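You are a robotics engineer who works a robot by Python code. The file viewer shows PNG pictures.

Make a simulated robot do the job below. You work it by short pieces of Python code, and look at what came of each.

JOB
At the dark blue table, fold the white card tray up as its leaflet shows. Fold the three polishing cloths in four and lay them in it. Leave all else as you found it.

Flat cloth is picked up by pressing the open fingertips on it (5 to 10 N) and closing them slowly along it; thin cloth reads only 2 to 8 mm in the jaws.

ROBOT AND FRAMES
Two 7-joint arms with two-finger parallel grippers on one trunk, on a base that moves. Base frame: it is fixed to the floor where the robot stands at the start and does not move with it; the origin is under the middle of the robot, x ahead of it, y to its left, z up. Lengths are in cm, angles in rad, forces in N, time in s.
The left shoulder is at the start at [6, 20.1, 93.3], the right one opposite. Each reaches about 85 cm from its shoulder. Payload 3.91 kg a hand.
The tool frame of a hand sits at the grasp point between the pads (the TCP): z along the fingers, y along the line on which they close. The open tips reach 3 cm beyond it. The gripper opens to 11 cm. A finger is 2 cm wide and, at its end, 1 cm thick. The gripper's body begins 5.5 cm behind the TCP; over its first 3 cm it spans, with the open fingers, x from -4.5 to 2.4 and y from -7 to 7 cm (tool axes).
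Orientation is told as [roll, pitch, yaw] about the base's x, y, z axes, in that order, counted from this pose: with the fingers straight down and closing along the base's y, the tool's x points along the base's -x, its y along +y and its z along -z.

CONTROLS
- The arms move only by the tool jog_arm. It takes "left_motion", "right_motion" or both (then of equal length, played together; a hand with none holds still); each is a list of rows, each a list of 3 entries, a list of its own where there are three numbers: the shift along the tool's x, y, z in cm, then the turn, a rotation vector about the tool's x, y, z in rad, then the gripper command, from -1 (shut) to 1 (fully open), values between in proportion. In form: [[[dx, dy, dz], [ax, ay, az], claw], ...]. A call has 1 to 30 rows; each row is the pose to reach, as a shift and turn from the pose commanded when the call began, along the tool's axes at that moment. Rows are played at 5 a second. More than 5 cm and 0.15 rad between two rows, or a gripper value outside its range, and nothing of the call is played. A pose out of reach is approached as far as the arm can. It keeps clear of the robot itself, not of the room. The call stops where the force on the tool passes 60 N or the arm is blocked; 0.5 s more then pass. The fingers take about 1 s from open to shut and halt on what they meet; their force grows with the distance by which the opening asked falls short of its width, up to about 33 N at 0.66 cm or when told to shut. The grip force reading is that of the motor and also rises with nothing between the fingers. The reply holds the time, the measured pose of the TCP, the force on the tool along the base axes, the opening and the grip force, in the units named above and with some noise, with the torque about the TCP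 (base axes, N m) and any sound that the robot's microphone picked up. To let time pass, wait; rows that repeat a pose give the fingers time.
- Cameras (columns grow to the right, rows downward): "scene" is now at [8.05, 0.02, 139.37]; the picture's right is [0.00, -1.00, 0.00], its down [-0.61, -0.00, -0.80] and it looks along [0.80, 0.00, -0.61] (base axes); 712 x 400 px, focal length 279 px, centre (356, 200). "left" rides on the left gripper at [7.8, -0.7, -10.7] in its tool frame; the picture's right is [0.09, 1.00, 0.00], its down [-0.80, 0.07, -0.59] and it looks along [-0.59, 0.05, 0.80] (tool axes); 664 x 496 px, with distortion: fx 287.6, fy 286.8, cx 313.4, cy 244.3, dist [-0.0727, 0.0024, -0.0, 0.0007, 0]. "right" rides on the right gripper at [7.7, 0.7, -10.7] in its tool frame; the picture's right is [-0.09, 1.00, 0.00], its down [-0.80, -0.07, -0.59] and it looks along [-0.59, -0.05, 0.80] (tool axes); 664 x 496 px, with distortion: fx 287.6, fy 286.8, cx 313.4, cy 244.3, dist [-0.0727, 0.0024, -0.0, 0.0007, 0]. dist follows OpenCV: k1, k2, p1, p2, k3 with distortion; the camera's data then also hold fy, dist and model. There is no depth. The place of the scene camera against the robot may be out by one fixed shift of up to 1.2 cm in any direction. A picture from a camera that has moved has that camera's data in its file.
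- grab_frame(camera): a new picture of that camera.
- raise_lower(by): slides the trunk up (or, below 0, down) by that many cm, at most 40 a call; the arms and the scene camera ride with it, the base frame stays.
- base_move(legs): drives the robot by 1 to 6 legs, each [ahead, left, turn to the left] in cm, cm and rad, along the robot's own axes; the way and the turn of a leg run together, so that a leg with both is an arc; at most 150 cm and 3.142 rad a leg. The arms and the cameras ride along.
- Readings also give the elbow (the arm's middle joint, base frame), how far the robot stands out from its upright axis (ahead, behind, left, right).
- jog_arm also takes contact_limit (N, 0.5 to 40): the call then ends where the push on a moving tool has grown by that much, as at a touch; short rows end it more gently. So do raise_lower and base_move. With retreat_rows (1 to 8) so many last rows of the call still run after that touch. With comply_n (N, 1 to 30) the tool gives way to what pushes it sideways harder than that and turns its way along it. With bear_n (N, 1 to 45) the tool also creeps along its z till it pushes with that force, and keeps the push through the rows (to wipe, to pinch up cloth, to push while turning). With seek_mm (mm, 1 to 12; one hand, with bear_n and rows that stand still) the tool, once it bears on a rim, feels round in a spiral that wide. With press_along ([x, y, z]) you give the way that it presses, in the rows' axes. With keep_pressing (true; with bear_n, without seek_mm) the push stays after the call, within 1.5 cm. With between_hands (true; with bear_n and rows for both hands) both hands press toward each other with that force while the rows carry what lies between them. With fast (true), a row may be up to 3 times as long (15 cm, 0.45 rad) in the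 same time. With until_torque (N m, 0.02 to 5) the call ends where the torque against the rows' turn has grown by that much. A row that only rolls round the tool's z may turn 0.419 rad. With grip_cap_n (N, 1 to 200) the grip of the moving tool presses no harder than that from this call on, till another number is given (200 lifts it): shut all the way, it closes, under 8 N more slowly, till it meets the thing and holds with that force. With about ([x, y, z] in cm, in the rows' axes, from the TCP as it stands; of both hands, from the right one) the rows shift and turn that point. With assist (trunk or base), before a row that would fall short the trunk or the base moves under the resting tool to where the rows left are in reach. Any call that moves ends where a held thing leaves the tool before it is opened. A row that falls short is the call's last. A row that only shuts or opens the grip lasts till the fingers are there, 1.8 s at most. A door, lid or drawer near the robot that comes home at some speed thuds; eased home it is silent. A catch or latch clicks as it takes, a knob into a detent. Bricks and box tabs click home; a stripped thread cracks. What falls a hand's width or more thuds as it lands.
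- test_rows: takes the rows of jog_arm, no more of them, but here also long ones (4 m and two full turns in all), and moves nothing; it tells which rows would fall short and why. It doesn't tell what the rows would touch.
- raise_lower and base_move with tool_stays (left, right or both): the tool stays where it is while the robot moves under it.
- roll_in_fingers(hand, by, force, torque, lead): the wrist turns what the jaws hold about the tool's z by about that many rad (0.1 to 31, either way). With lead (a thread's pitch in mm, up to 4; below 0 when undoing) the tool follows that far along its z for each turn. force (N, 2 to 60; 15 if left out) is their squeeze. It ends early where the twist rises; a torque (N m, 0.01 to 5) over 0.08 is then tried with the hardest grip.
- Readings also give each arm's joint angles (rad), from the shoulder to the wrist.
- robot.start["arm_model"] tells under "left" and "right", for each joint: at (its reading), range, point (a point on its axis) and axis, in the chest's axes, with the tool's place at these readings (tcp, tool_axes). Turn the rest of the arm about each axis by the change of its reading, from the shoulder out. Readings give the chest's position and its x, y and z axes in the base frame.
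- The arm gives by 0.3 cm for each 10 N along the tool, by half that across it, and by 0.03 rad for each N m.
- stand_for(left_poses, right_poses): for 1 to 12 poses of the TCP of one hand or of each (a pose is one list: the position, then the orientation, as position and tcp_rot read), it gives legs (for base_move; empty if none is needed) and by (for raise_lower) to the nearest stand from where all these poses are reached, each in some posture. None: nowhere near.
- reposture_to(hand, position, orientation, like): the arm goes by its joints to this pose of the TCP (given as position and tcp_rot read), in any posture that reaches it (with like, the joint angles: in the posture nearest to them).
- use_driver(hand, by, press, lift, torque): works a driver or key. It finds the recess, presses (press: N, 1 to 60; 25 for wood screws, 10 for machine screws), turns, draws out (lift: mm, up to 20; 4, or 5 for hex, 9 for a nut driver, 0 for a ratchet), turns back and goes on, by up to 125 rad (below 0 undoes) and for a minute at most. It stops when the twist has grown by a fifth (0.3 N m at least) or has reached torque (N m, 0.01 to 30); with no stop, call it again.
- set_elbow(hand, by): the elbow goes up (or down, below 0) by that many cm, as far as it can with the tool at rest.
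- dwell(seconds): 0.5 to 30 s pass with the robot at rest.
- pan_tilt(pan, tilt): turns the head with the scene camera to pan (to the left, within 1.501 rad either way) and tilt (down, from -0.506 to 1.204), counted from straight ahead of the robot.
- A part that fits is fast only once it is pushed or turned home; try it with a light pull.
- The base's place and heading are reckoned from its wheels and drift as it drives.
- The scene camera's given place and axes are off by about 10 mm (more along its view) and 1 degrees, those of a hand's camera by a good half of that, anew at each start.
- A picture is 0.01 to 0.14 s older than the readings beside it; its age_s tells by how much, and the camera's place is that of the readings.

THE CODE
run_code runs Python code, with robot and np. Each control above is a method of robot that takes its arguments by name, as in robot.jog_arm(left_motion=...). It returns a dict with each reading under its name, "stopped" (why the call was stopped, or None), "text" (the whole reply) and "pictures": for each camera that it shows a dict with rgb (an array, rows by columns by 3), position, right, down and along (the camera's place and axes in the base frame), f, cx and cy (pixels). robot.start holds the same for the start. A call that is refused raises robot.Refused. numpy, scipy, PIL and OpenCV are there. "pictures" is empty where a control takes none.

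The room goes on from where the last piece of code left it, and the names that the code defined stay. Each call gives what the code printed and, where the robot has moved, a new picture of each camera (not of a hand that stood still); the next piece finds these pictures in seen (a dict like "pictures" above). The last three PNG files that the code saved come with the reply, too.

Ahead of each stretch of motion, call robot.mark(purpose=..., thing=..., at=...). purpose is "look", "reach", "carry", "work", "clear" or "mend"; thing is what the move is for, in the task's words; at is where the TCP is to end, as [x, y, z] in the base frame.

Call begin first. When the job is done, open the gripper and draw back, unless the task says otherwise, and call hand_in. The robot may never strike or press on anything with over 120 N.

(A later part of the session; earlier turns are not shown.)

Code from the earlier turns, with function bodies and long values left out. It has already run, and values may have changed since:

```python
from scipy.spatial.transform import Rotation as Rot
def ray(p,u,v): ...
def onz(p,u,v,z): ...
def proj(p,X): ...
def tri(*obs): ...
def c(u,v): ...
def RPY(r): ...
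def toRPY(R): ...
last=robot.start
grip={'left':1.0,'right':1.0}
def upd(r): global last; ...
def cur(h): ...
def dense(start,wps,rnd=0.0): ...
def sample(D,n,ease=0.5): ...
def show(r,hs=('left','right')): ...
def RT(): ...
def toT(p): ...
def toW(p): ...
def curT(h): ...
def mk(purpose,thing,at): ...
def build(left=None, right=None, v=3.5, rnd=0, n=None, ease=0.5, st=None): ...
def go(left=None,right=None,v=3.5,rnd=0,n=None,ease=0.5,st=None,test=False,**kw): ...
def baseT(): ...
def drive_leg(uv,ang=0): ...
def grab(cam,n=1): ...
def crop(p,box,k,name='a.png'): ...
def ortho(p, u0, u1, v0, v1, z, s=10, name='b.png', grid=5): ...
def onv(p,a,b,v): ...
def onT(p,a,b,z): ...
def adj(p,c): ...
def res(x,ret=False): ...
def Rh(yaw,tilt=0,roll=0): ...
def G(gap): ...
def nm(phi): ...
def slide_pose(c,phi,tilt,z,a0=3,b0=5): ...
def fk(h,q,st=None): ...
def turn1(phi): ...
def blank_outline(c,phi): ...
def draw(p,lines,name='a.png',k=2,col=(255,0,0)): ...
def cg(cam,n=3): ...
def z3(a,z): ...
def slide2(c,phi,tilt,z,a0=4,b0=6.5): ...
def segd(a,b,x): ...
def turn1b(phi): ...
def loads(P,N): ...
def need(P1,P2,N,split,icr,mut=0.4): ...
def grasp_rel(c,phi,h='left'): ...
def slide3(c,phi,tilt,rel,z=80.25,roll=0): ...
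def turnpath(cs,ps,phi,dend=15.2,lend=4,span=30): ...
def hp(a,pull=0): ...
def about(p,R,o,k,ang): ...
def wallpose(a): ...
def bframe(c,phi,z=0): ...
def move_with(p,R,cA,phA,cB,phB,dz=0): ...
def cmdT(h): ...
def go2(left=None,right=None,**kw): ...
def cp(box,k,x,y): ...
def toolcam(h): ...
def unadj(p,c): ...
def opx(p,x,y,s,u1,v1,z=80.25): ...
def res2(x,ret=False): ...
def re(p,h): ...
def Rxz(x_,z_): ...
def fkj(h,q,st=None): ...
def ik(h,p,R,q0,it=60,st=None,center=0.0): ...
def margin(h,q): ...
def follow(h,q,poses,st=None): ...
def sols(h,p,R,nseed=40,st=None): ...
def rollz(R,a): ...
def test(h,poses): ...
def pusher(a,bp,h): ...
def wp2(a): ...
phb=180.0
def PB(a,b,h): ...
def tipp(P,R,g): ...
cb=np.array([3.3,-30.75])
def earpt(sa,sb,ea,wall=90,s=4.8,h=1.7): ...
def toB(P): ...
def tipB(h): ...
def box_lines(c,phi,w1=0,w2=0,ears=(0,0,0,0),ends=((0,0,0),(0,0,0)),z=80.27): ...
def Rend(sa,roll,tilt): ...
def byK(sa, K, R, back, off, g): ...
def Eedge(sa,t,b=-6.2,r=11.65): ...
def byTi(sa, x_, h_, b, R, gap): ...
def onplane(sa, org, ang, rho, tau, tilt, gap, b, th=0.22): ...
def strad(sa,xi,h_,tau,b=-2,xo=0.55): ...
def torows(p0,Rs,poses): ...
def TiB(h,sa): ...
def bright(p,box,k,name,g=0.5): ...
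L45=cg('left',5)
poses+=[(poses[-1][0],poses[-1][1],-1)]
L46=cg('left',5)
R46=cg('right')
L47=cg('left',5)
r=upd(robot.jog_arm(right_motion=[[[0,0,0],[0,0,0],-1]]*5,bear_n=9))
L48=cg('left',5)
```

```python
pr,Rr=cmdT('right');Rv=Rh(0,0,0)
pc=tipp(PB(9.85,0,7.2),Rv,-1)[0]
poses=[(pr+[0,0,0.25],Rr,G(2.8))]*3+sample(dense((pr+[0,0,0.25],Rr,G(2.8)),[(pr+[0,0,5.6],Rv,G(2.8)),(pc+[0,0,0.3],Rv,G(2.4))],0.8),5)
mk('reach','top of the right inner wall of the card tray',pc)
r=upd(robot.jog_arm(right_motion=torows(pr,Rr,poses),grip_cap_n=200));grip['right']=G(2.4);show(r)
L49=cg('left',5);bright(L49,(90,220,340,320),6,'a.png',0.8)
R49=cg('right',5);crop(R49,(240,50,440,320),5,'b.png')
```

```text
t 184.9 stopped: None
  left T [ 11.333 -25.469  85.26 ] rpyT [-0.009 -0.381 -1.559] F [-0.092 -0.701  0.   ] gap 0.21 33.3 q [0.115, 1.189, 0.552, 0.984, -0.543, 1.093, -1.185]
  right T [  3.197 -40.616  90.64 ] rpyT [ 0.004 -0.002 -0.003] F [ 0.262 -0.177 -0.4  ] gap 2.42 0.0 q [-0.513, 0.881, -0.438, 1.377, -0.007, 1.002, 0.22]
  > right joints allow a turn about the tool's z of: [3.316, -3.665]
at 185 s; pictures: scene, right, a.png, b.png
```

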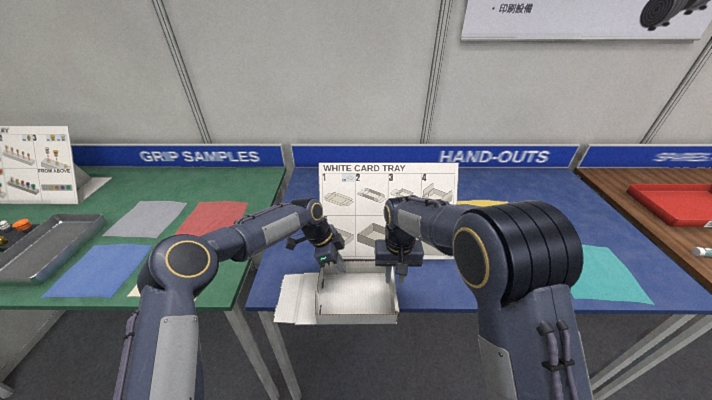

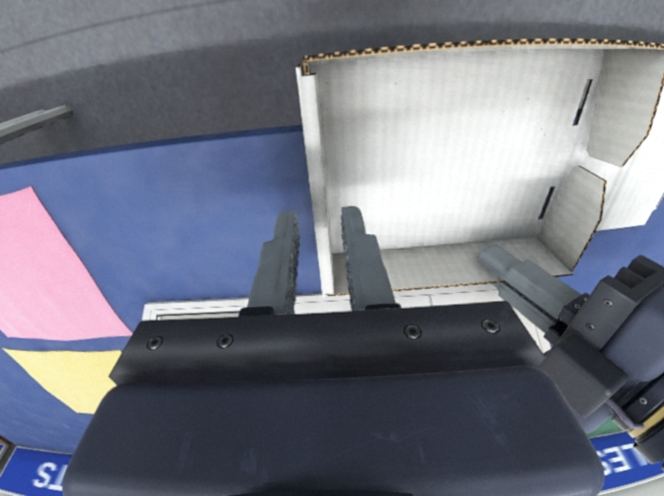

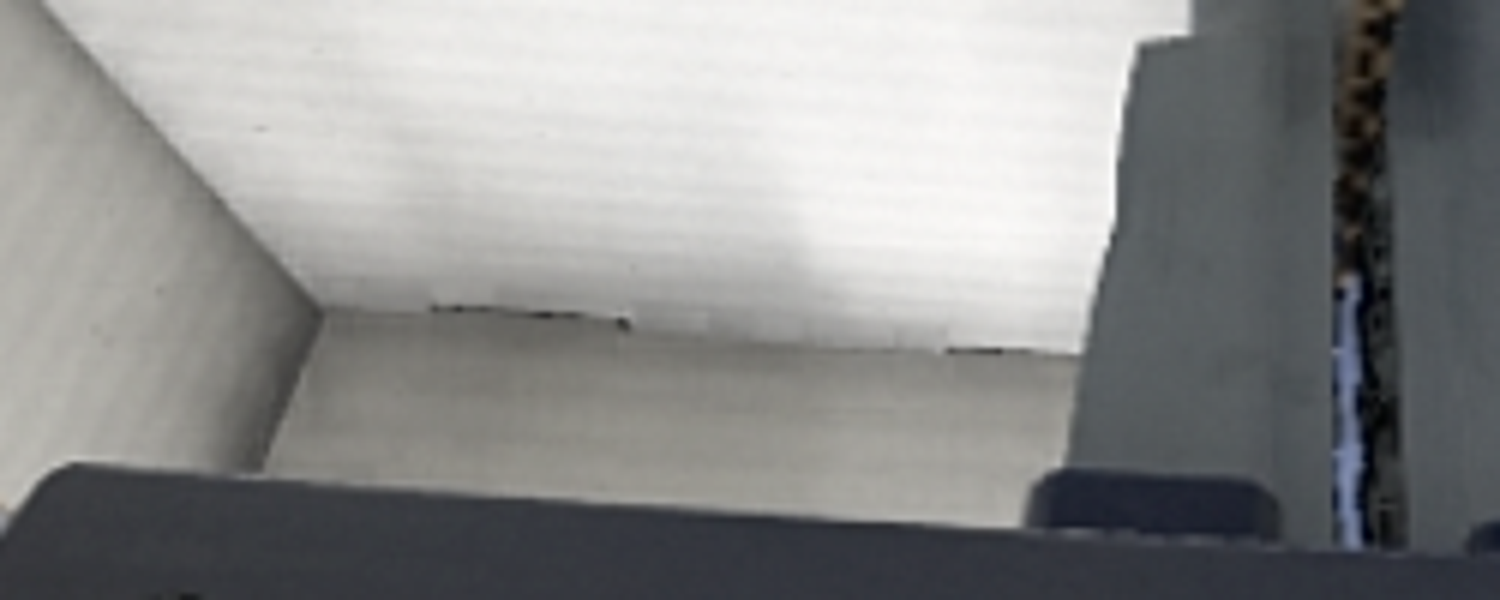

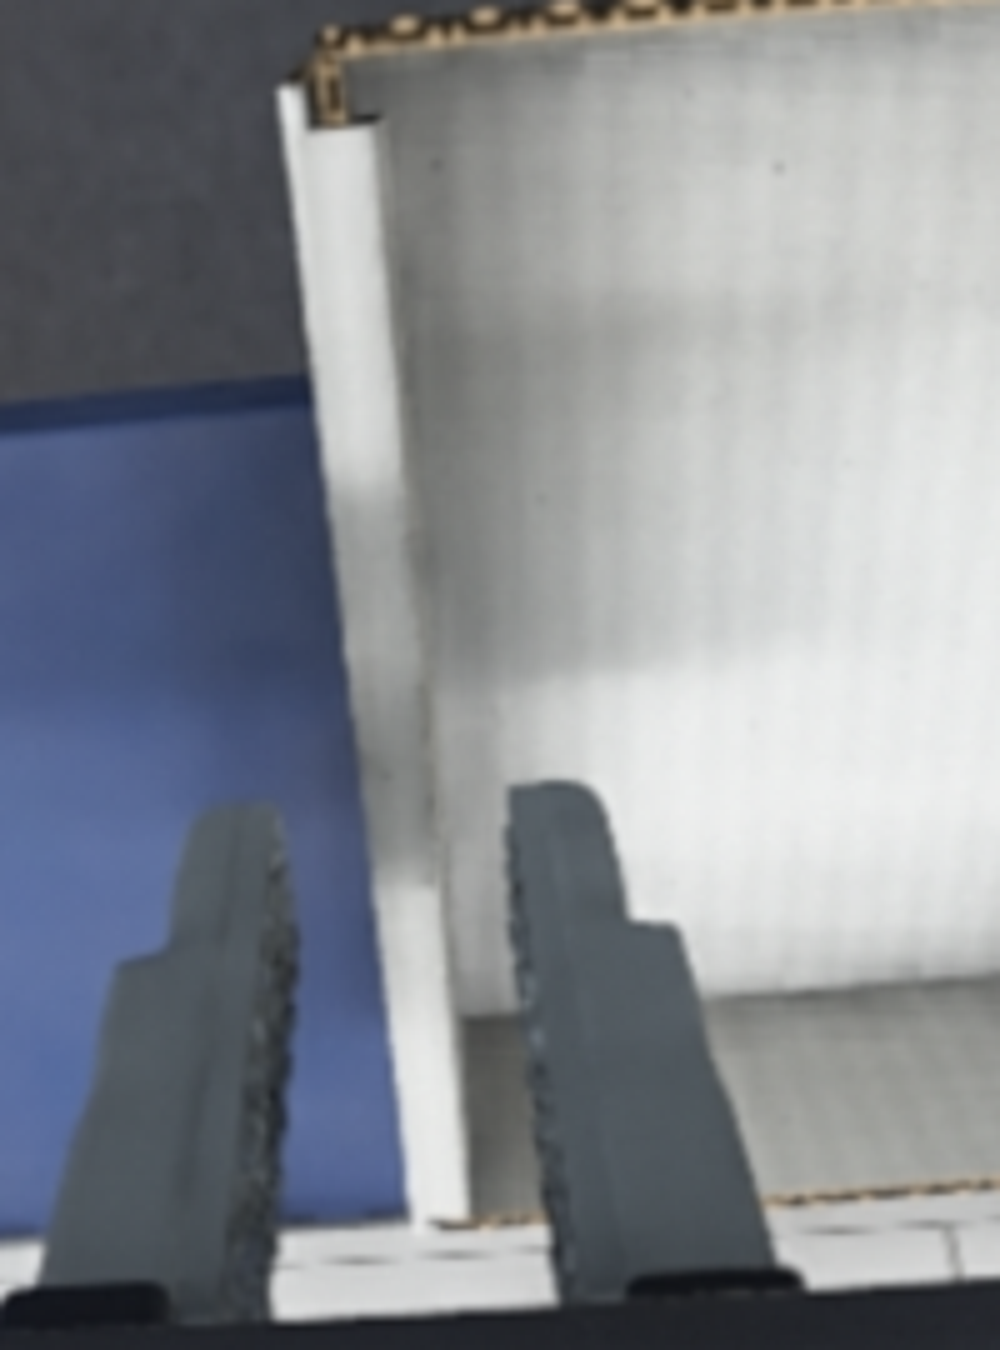

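```python
pc=tipp(PB(9.2,0.5,5.9),Rv,-1)
mk('work','top of the right inner wall of the card tray',pc[0])
st=curT('right')
r=upd(robot.jog_arm(right_motion=torows(*st,[(pc[0]+[0,0.3,1.2],Rv,G(1.0)),(pc[0]+[0,0,0.6],Rv,-1),(pc[0]+[0,0,0.2],Rv,-1),pc])));grip['right']=-1
r=upd(robot.jog_arm(right_motion=[[[0,0,0],[0,0,0],-1]]*6,bear_n=15));show(r);print(tipB('right'))
L50=cg('left',5);bright(L50,(90,220,340,320),6,'a.png',0.8)
```

```text
t 187.4 stopped: None
  left T [ 11.308 -25.41   85.21 ] rpyT [-0.007 -0.377 -1.559] F [-0.443  0.643 -0.2  ] gap 0.21 33.2 q [0.113, 1.19, 0.548, 0.981, -0.545, 1.094, -1.183]
  right T [  3.897 -39.898  88.52 ] rpyT [-0.005 -0.005 -0.002] F [ 0.123  0.069 13.1  ] gap 0.0 25.1 q [-0.499, 0.942, -0.429, 1.347, -0.003, 0.972, 0.23]
  > right joints allow a turn about the tool's z of: [3.316, -3.665]
  > heard: click, click
[9.163 0.612 5.25 ]
at 187 s; pictures: scene, right, a.png
```

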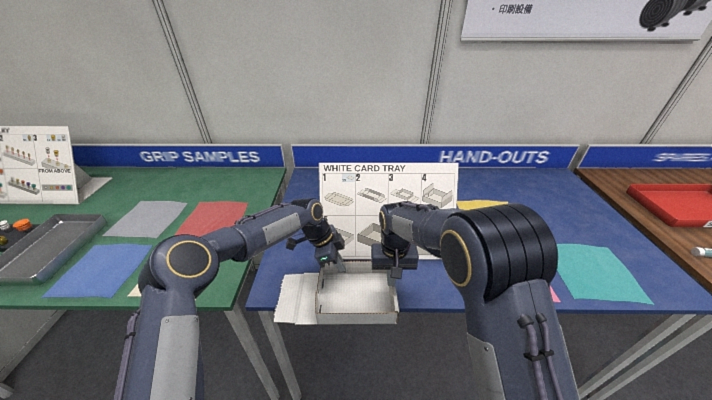

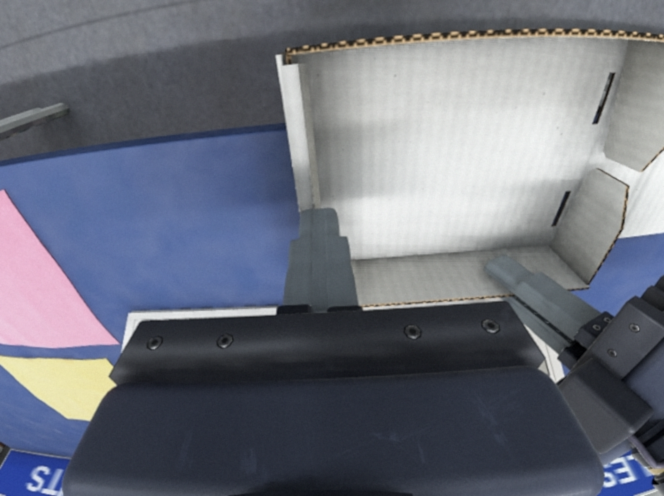

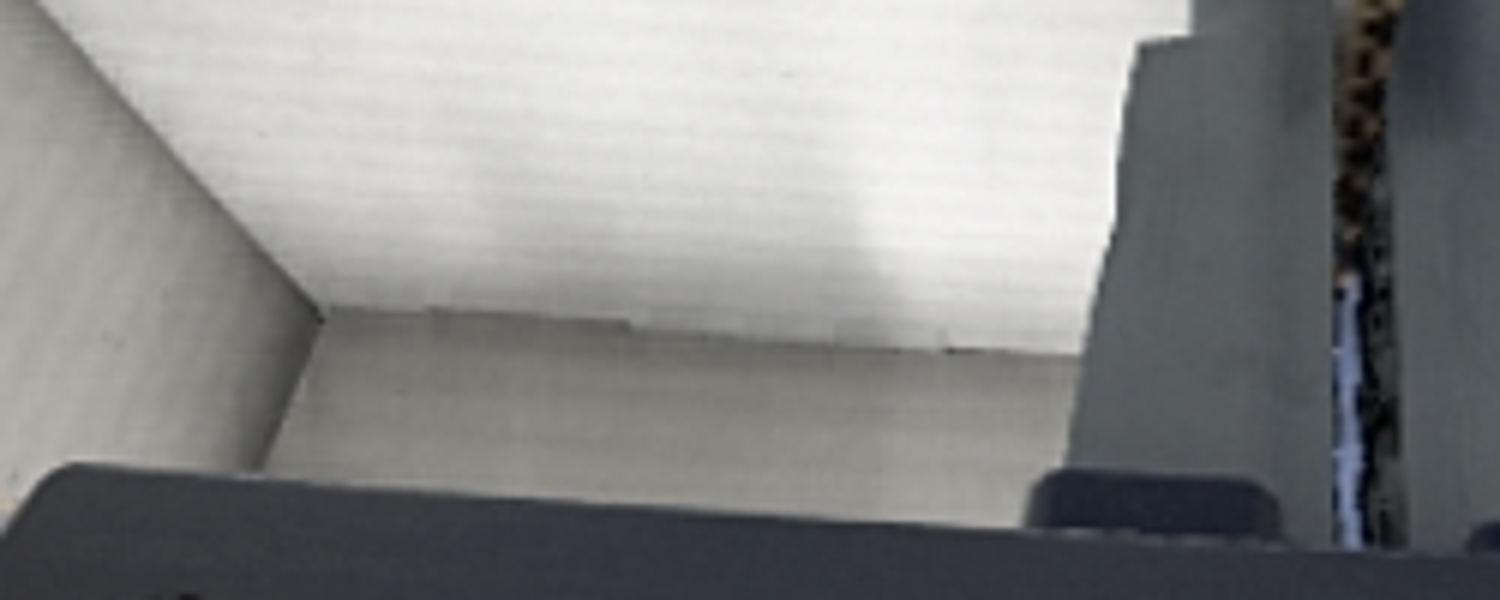

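```python
import time
from PIL import Image
for c in ['scene','left','right']:
    p=cg(c); 
    Image.fromarray(np.clip(p['rgb'],0,255).astype(np.uint8)).resize((p['rgb'].shape[1]*2,p['rgb'].shape[0]*2),Image.LANCZOS).save(c+'.png')
```

```text
at 187 s; pictures: scene.png, left.png, right.png
```

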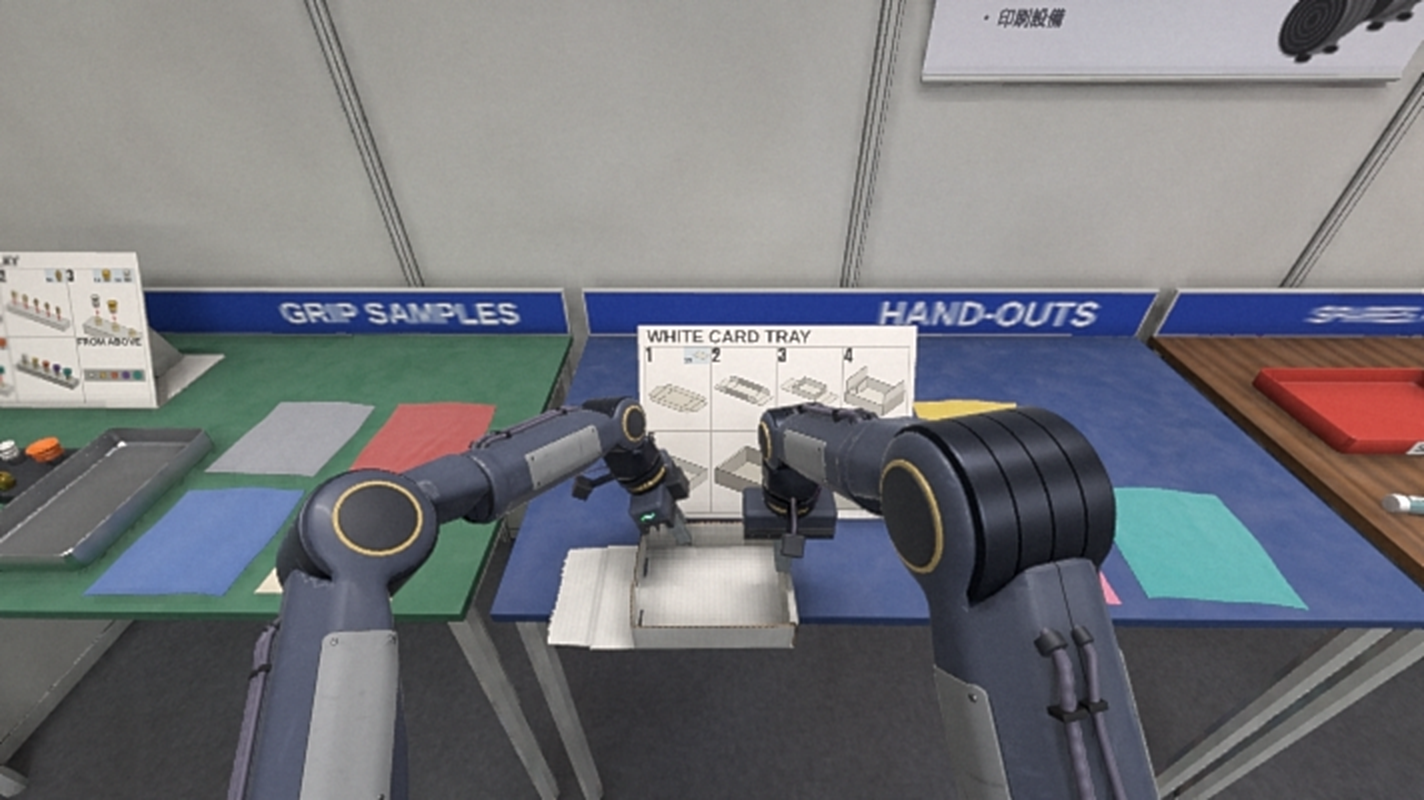

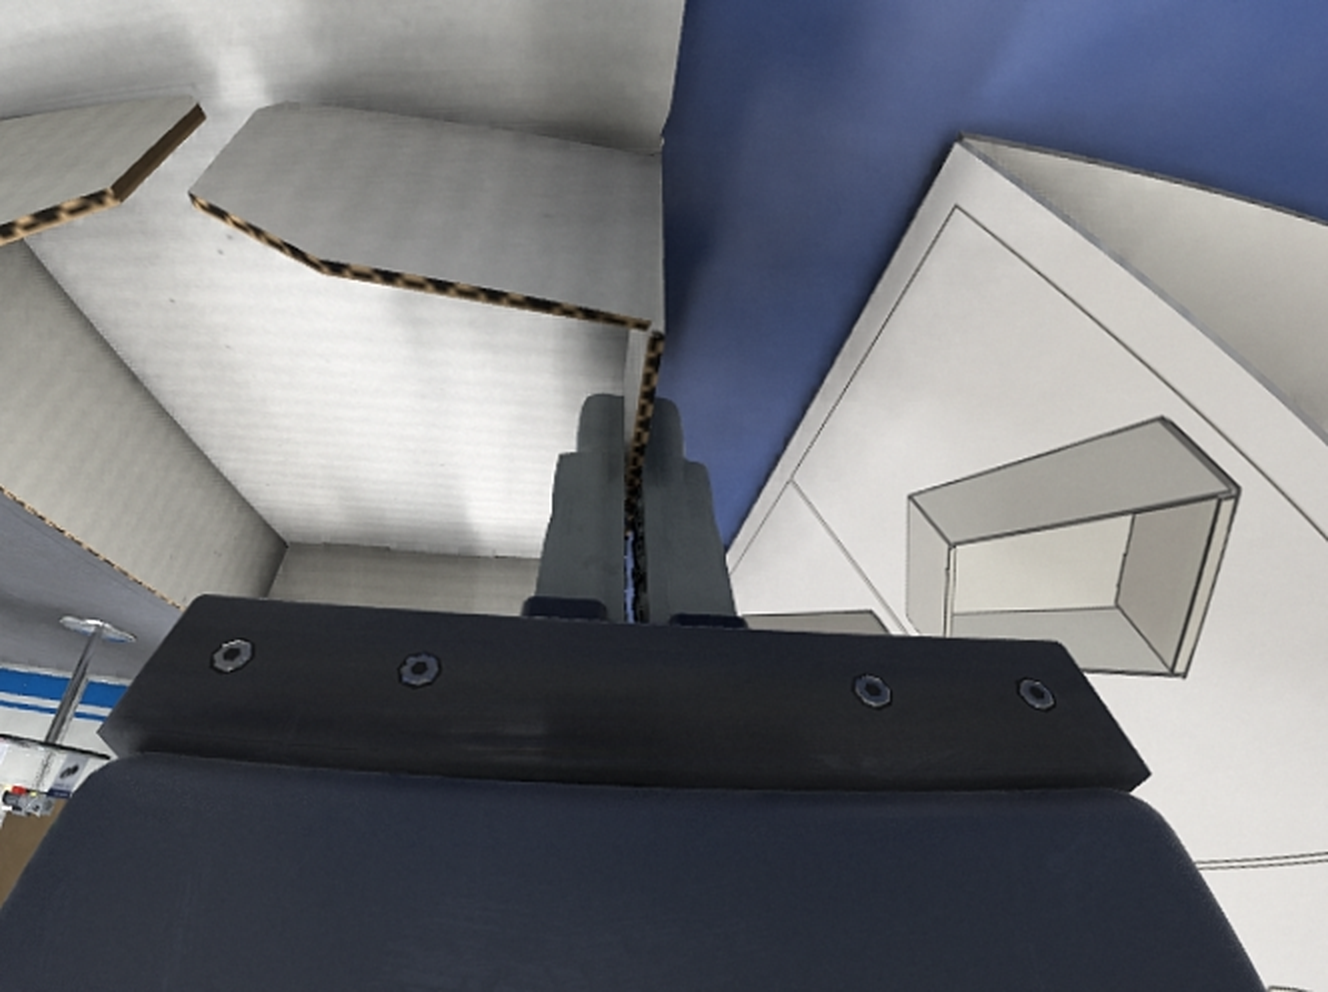

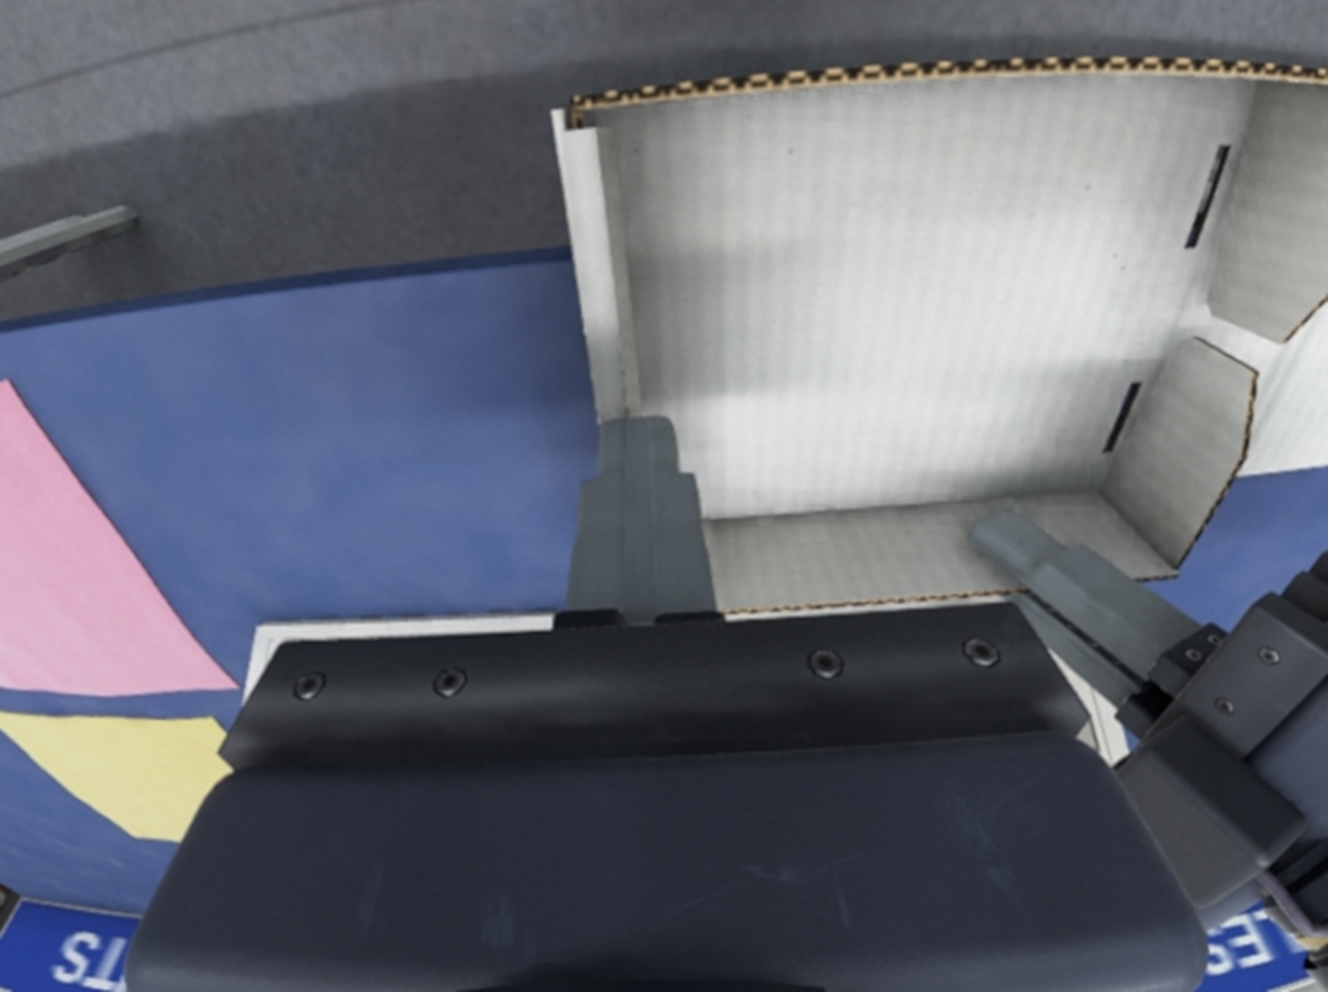

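```python
pr=cg('right'); pl=cg('left'); ps=cg('scene')
L=box_lines(cb,phb,90,90,(90,86,90,86),((90,90,90),(0,0,0)))
draw(pr,L,'a.png',2); draw(pl,L,'b.png',2)
im=draw(ps,L,None,4); Image.fromarray(im).crop((1000,900,1800,1400)).resize((1600,1000)).save('c.png')
```

```text
at 187 s; pictures: a.png, b.png, c.png
```

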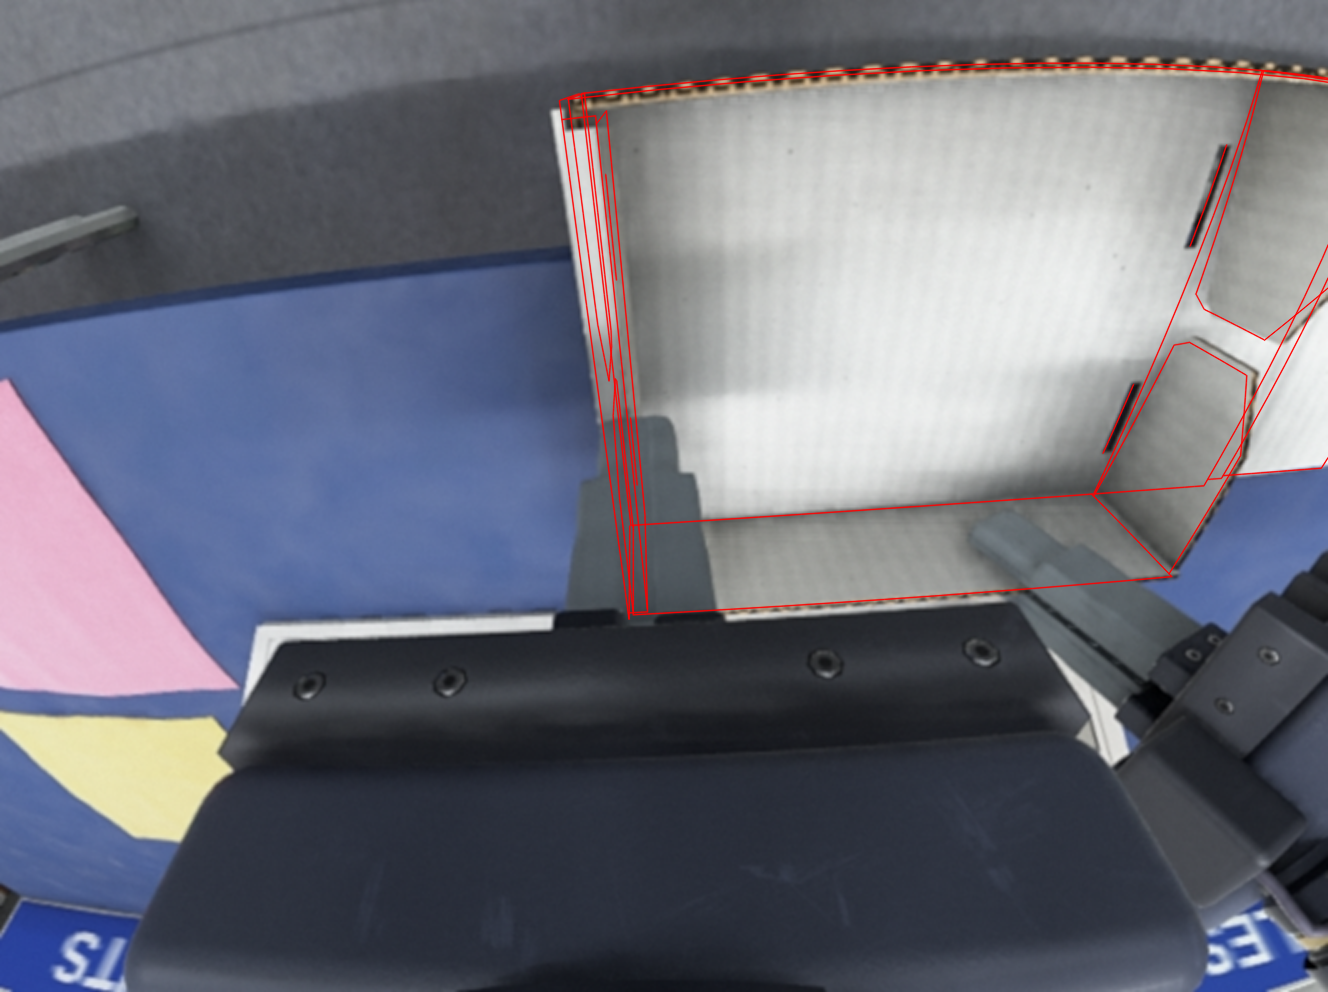

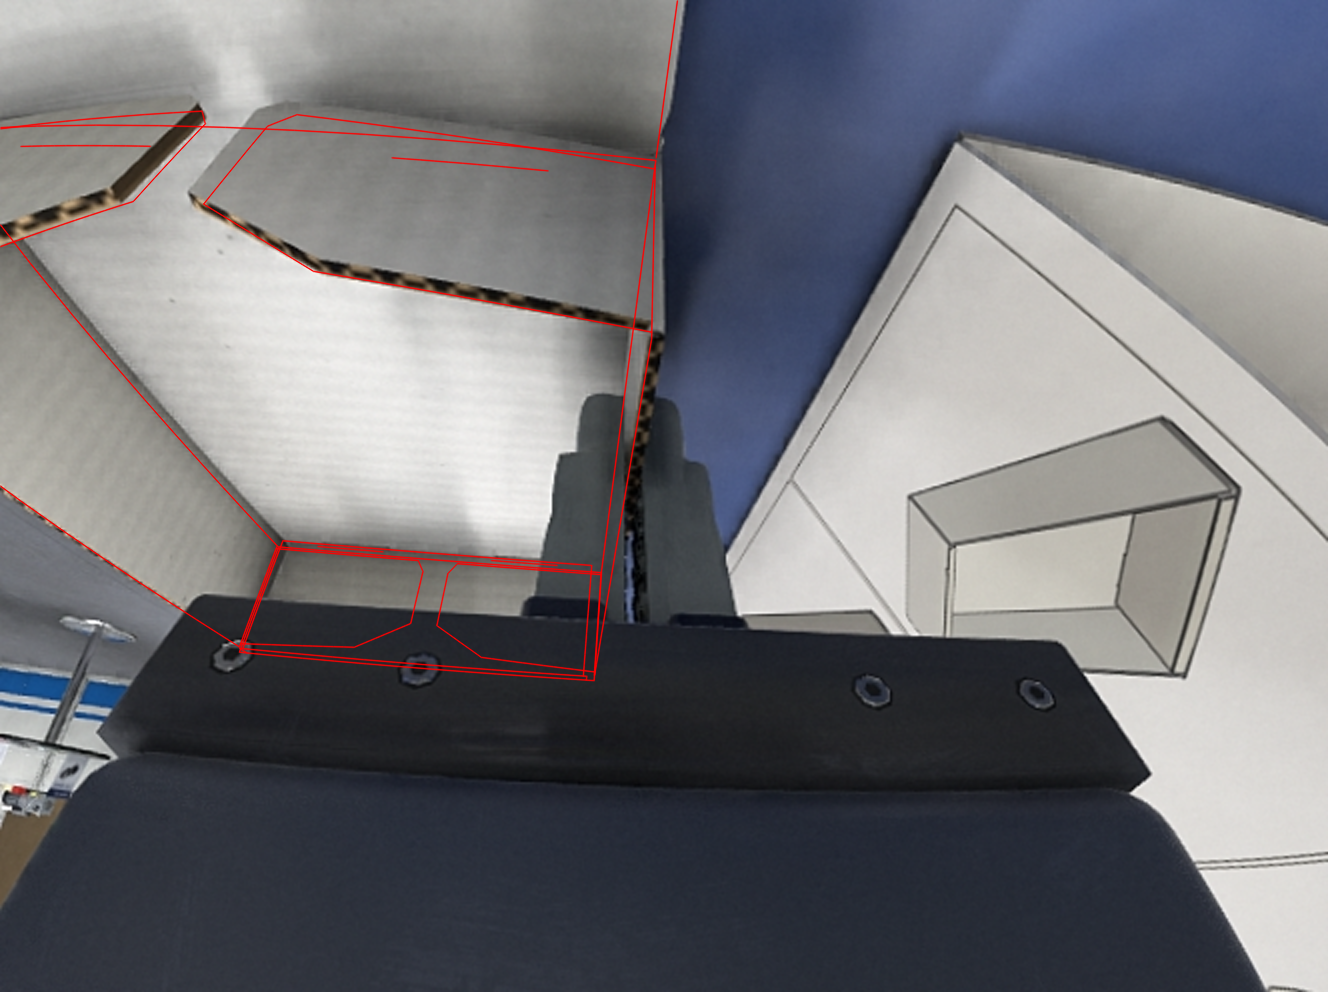

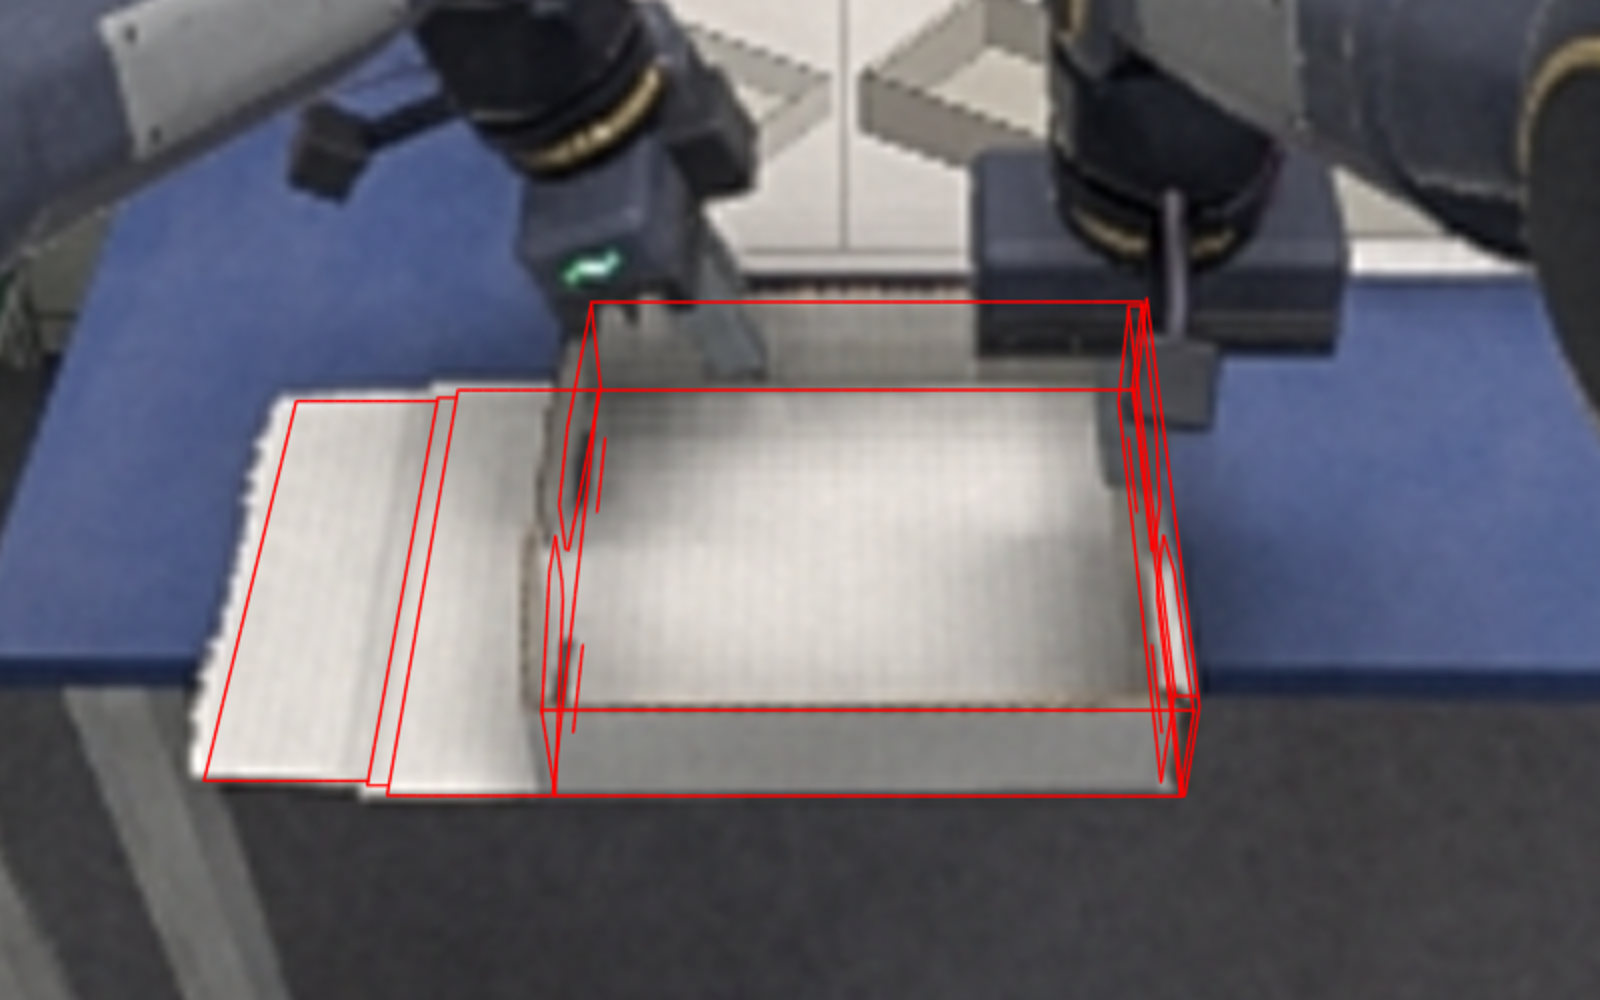

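```python
def seg(start,wps,n=None,v=3.5,rnd=0,ease=0.5):
    D=dense(start,[(np.array(a,float),b,g) for a,b,g in wps],rnd)
    if n is None: n=max(2,int(np.ceil(len(D[0])*0.1/v*(1+0.57*ease)/1.285)))
    return sample(D,n,ease)
def here(h,cmd=True):
    p,R=cmdT(h) if cmd else curT(h);return (p,R,grip[h])
def hold(pose,n,g=None): return [(pose[0],pose[1],pose[2] if g is None else g)]*n
def rowsof(left=None,right=None,cmd=True):
    n=max(len(x) for x in(left,right) if x is not None);m={}
    for h,x in(('left',left),('right',right)):
        if x is None: continue
        x=list(x)+[x[-1]]*(n-len(x));s=here(h,cmd);m[h+'_motion']=torows(s[0],s[1],x)
    return m
def steps(m):
    out={}
    for k,rows in m.items():
        P=np.array([[0,0,0]]+[r[0] for r in rows]);Rr=Rot.from_rotvec([[0,0,0]]+[r[1] for r in rows])
        out[k]=(len(rows),round(np.linalg.norm(np.diff(P,axis=0),axis=1).max(),2),round((Rr[:-1].inv()*Rr[1:]).magnitude().max(),3))
    return out
def tplay(left=None,right=None,cmd=True):
    m=rowsof(left,right,cmd);print(steps(m));t=robot.test_rows(**m)['text'];print(t)
    return t.count('every row is in reach')>=1 and 'short' not in t
def play(left=None,right=None,cmd=True,**kw):
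    m=rowsof(left,right,cmd);r=upd(robot.jog_arm(**m,**kw))
    for h,x in(('left',left),('right',right)):
        if x is not None: grip[h]=x[-1][2]
    show(r,[h for h,x in(('left',left),('right',right)) if x is not None]);return r
sa=-1
Rf=Rh(90,20)
s=here('right')
pR=seg(s,[tipp(PB(9.2,0.5,8.0),Rh(3,0),-1),tipp(PB(7.0,-7.0,8.5),Rh(80,18),G(4.5)),tipp(PB(6.0,-8,7.2),Rf,G(4.5)),tipp(PB(4,-8,1.9),Rf,G(4.5))],rnd=1.5,v=3.6)
print(len(pR)); ok=tplay(right=pR)
print(last['left_wrist_force'],last['right_wrist_force'])
```

```text
17
{'right_motion': (17, np.float64(2.54), np.float64(0.137))}
every row is in reach
[-0.6, 0.5, -0.2] [0.1, 0.1, 13.1]
at 187 s; pictures: scene
```

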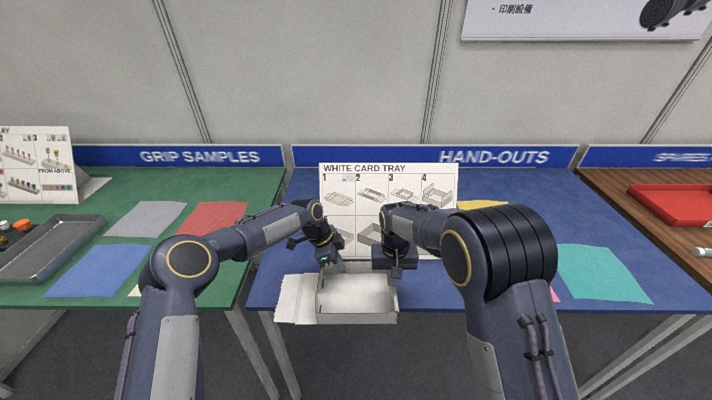

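```python
def tips(poses):
    for p,R,g in poses: print(np.round(toB(p+3*R[:,2]),1),round((g+1)*5.5,1),end=' | ')
    print()
tips(pR)
hs=[toB(p+3*R[:,2]) for p,R,g in pR]
assert all(q[2]>6.2 or abs(q[1]+8)<0.4 or i<2 for i,q in enumerate(hs))
mk('reach','white card tray (front wall)',pR[-1][0])
r=play(right=pR)
```

```text
[9.2 0.5 6.9] 0.0 | [9.1 0.3 8. ] 0.1 | [ 9.  -0.2  8. ] 0.4 | [ 8.8 -0.7  8.1] 0.8 | [ 8.7 -1.3  8.1] 1.2 | [ 8.5 -2.   8.1] 1.6 | [ 8.3 -2.7  8.2] 2.0 | [ 8.  -3.4  8.2] 2.4 | [ 7.8 -4.2  8.3] 2.9 | [ 7.6 -4.9  8.3] 3.3 | [ 7.4 -5.7  8.4] 3.8 | [ 7.2 -6.4  8.5] 4.2 | [ 6.9 -7.1  8.4] 4.5 | [ 6.3 -7.7  7.6] 4.5 | [ 5.6 -8.   6.2] 4.5 | [ 4.7 -8.   3.8] 4.5 | [ 4.  -8.   1.9] 4.5 | 
t 191.2 stopped: None
  right T [ -4.785 -35.858  84.77 ] rpyT [ 0.007 -0.349  1.568] F [ 0.397  0.304 -0.3  ] gap 4.49 0.0 q [-0.091, 0.794, 0.136, 1.759, -0.175, 0.602, -1.236]
  > right joints allow a turn about the tool's z of: [5.236, -2.443]
at 191 s; pictures: scene, right
```

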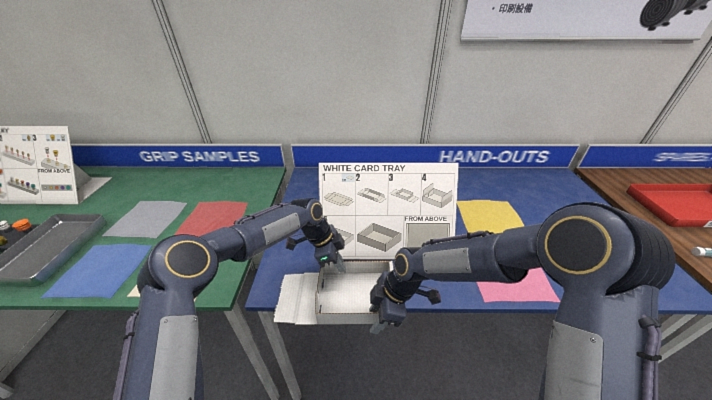

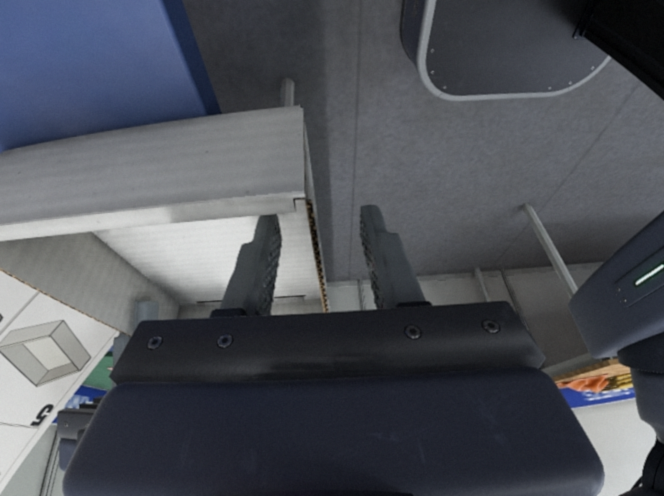

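```python
pr=cg('right')
L=box_lines(cb,phb,90,90,(90,86,90,86),((90,90,90),(0,0,0)))
p,R=curT('right')
L2=L+[[p+3*R[:,2]+R[:,1]*s_*2.25+R[:,0]*1,p+R[:,1]*s_*2.25+R[:,0]*1] for s_ in(1,-1)]
draw(pr,L2,'a.png',2)
sa=-1
Ra=Rend(sa,40,15)
s=here('left')
o1=hold(s,2,G(3.5))
Rl=s[1]
wps=[(s[0]+np.array([0,0,6.0]),Rl,G(3.5)),tipp(PB(-16,1,9),Rh(-25,19,-20),G(1.0)),tipp(PB(sa*23,-6,5),Rend(sa,32,18),-1),byK(sa,PB(sa*24.5,-6.2,0.5),Ra,4,1.5,-1)]
pL=o1+seg(o1[-1],wps,rnd=1.5,v=3.7)
pL+=seg(pL[-1],[byK(sa,PB(sa*22.6,-6.2,-0.4),Ra,4,1.5,-1)],n=2)
tips(pL)
sr=here('right')
pR=hold(sr,1)+hold(sr,1,-1)
ok=tplay(left=pL,right=pR)
```

```text
[-4.1  8.   2.2] 3.5 | [-4.1  8.   2.2] 3.5 | [-4.1  8.   4.2] 3.5 | [-4.1  8.   6.7] 3.5 | [-4.6  7.7  8.2] 3.4 | [-5.7  7.1  8.3] 3.2 | [-7.   6.3  8.4] 2.9 | [-8.3  5.5  8.5] 2.6 | [-9.8  4.6  8.6] 2.3 | [-11.3   3.7   8.7] 2.0 | [-12.8   2.8   8.8] 1.7 | [-14.4   1.9   8.9] 1.3 | [-15.9   1.    8.9] 1.0 | [-18.   -1.    7.9] 0.7 | [-20.   -3.    6.7] 0.4 | [-21.9  -4.9   5.6] 0.2 | [-23.   -5.9   3.8] 0.0 | [-23.   -5.6   1. ] 0.0 | [-23.1  -5.4  -1.4] 0.0 | [-23.1  -5.2  -3.4] 0.0 | [-22.1  -5.2  -3.8] 0.0 | [-21.2  -5.2  -4.3] 0.0 | 
{'left_motion': (22, np.float64(3.25), np.float64(0.136)), 'right_motion': (22, np.float64(0.0), np.float64(0.0))}
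every row is in reach
at 191 s; pictures: scene, a.png
```

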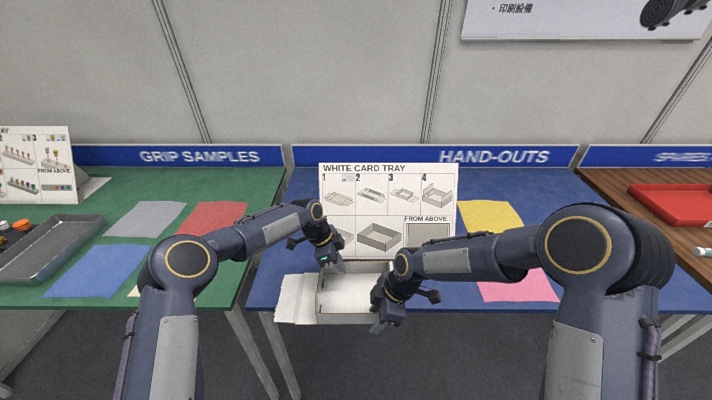

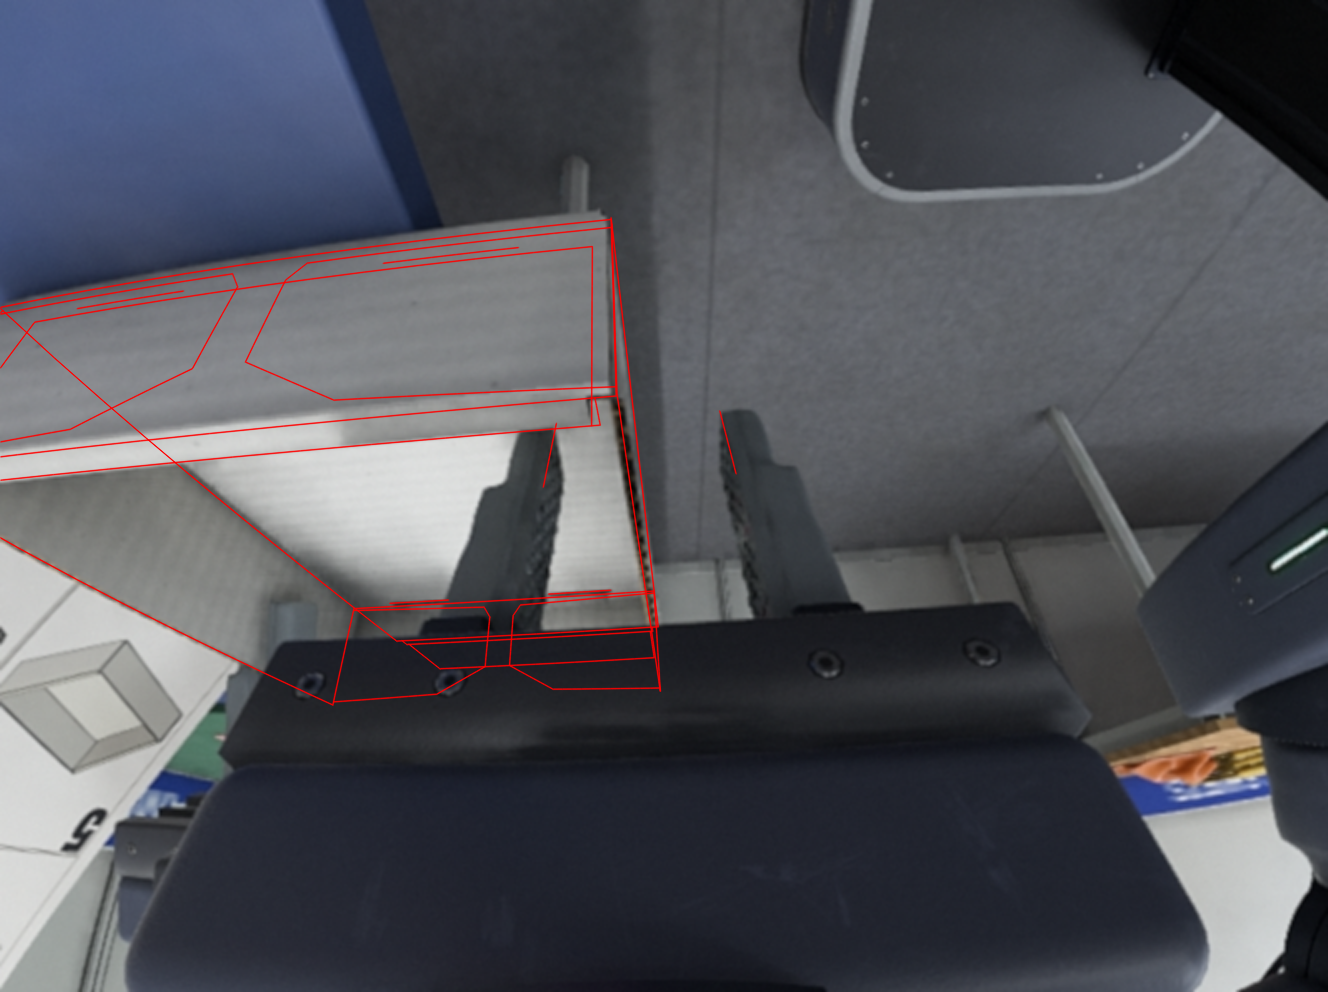

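```python
def hand_pts(pose):
    p,R,g=pose;gap=(g+1)*5.5
    pts=[]
    for x in np.linspace(-4.5,2.4,5):
        for y in np.linspace(-7,7,9):
            for z in(-5.5,-7,-8.5): pts.append([x,y,z])
    for z in np.linspace(-8.5,-22,8):
        for a in np.linspace(0,2*np.pi,12,endpoint=False): pts.append([4.6*np.cos(a),4.6*np.sin(a),z])
    for x in(6.2,9.4):
        for y in(-2.3,2.3):
            for z in(-9.2,-12.6): pts.append([x,y,z])
    nb=len(pts)
    for s_ in(1,-1):
        for x in(-1,1):
            for z,t in((3,1.0),(0.6,1.0),(0.5,1.6),(-2,1.7),(-5.5,2.0)):
                pts+=[[x,s_*gap/2,z],[x,s_*(gap/2+t),z]]
    return np.array(pts)@R.T+p,nb
def dbox(P,lo,hi):
    d=np.maximum(np.array(lo)-P,P-np.array(hi));return np.linalg.norm(np.maximum(d,0),axis=1)+np.minimum(d.max(1),0)
def dleaf(P):
    # leaflet: leaning panel and its foot
    A=np.array([17.0,80.07]);B=np.array([31.9,106.5]);e=(B-A)/np.linalg.norm(B-A);nn=np.array([-e[1],e[0]])
    Q=np.stack([(P[:,[0,2]]-A)@e,P[:,1],(P[:,[0,2]]-A)@nn],1)
    d1=dbox(Q,[0,-60.7,-0.5],[np.linalg.norm(B-A),-18.7,0]);d2=dbox(P,[17,-60.7,80],[36.2,-18.7,80.6])
    return np.minimum(d1,d2)
def clear(poses,v=True):
    o=[]
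    for ps_ in poses:
        P,nb=hand_pts(ps_)
        dt=np.minimum(dbox(P,[0.3,-133,77],[75,0.2,80.07]),dbox(P,[0.3,4.2,77],[75,140,80.07]))
        o.append([dt[:nb].min(),dt[nb:].min(),dleaf(P).min()])
    o=np.array(o)
    if v: print('body-table %.1f  fingers-table %.1f  leaflet %.1f'%tuple(o.min(0)),o.argmin(0))
    return o
clear(pL)
rise=[byK(sa,Eedge(sa,t),Ra,4,1.5,-1) for t in range(0,51,5)]
clear(rise)
```

```text
body-table 0.1  fingers-table 1.1  leaflet 3.3 [21 19  0]
body-table 0.2  fingers-table 1.0  leaflet 18.9 [ 1  2 10]
at 191 s; pictures: none, as the robot has not moved
```

```python
Ra=Rend(sa,40,18)
s=here('left')
o1=hold(s,2,G(3.5))
wps=[(s[0]+np.array([0,0,6.0]),Rl,G(3.5)),tipp(PB(-16,1,9),Rh(-25,19,-20),G(1.0)),tipp(PB(sa*23.2,-6,5),Rend(sa,32,18),-1),byK(sa,PB(sa*24.5,-6.2,0.5),Ra,4,1.5,-1)]
pL=o1+seg(o1[-1],wps,rnd=1.5,v=3.7)
pL+=seg(pL[-1],[byK(sa,PB(sa*22.6,-6.2,-0.4),Ra,4,1.5,-1)],n=2)
clear(pL)
sr=here('right'); pR=hold(sr,1,G(2.0))+hold(sr,1,-1)
if tplay(left=pL,right=pR):
    mk('reach','white card tray (left end flap)',pL[-1][0])
    r=play(left=pL,right=pR)
```

```text
body-table 0.3  fingers-table 0.9  leaflet 3.3 [21 19  0]
{'left_motion': (22, np.float64(3.29), np.float64(0.136)), 'right_motion': (22, np.float64(0.0), np.float64(0.0))}
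every row is in reach
t 197.2 stopped: None
  left T [-2.392 -7.617 78.16 ] rpyT [-0.7   -0.311 -0.001] F [-0.289  0.081 -0.1  ] gap 0.0 25.4 q [0.845, 0.948, 0.553, 1.7, -0.005, 0.538, -0.667]
  right T [ -4.779 -35.797  84.86 ] rpyT [ 0.007 -0.349  1.568] F [ 0.535  0.058 -0.1  ] gap 0.21 33.1 q [-0.091, 0.796, 0.138, 1.756, -0.175, 0.607, -1.236]
  > left joints allow a turn about the tool's z of: [3.142, -4.538]
  > right joints allow a turn about the tool's z of: [5.236, -2.443]
at 197 s; pictures: scene, right, left
```

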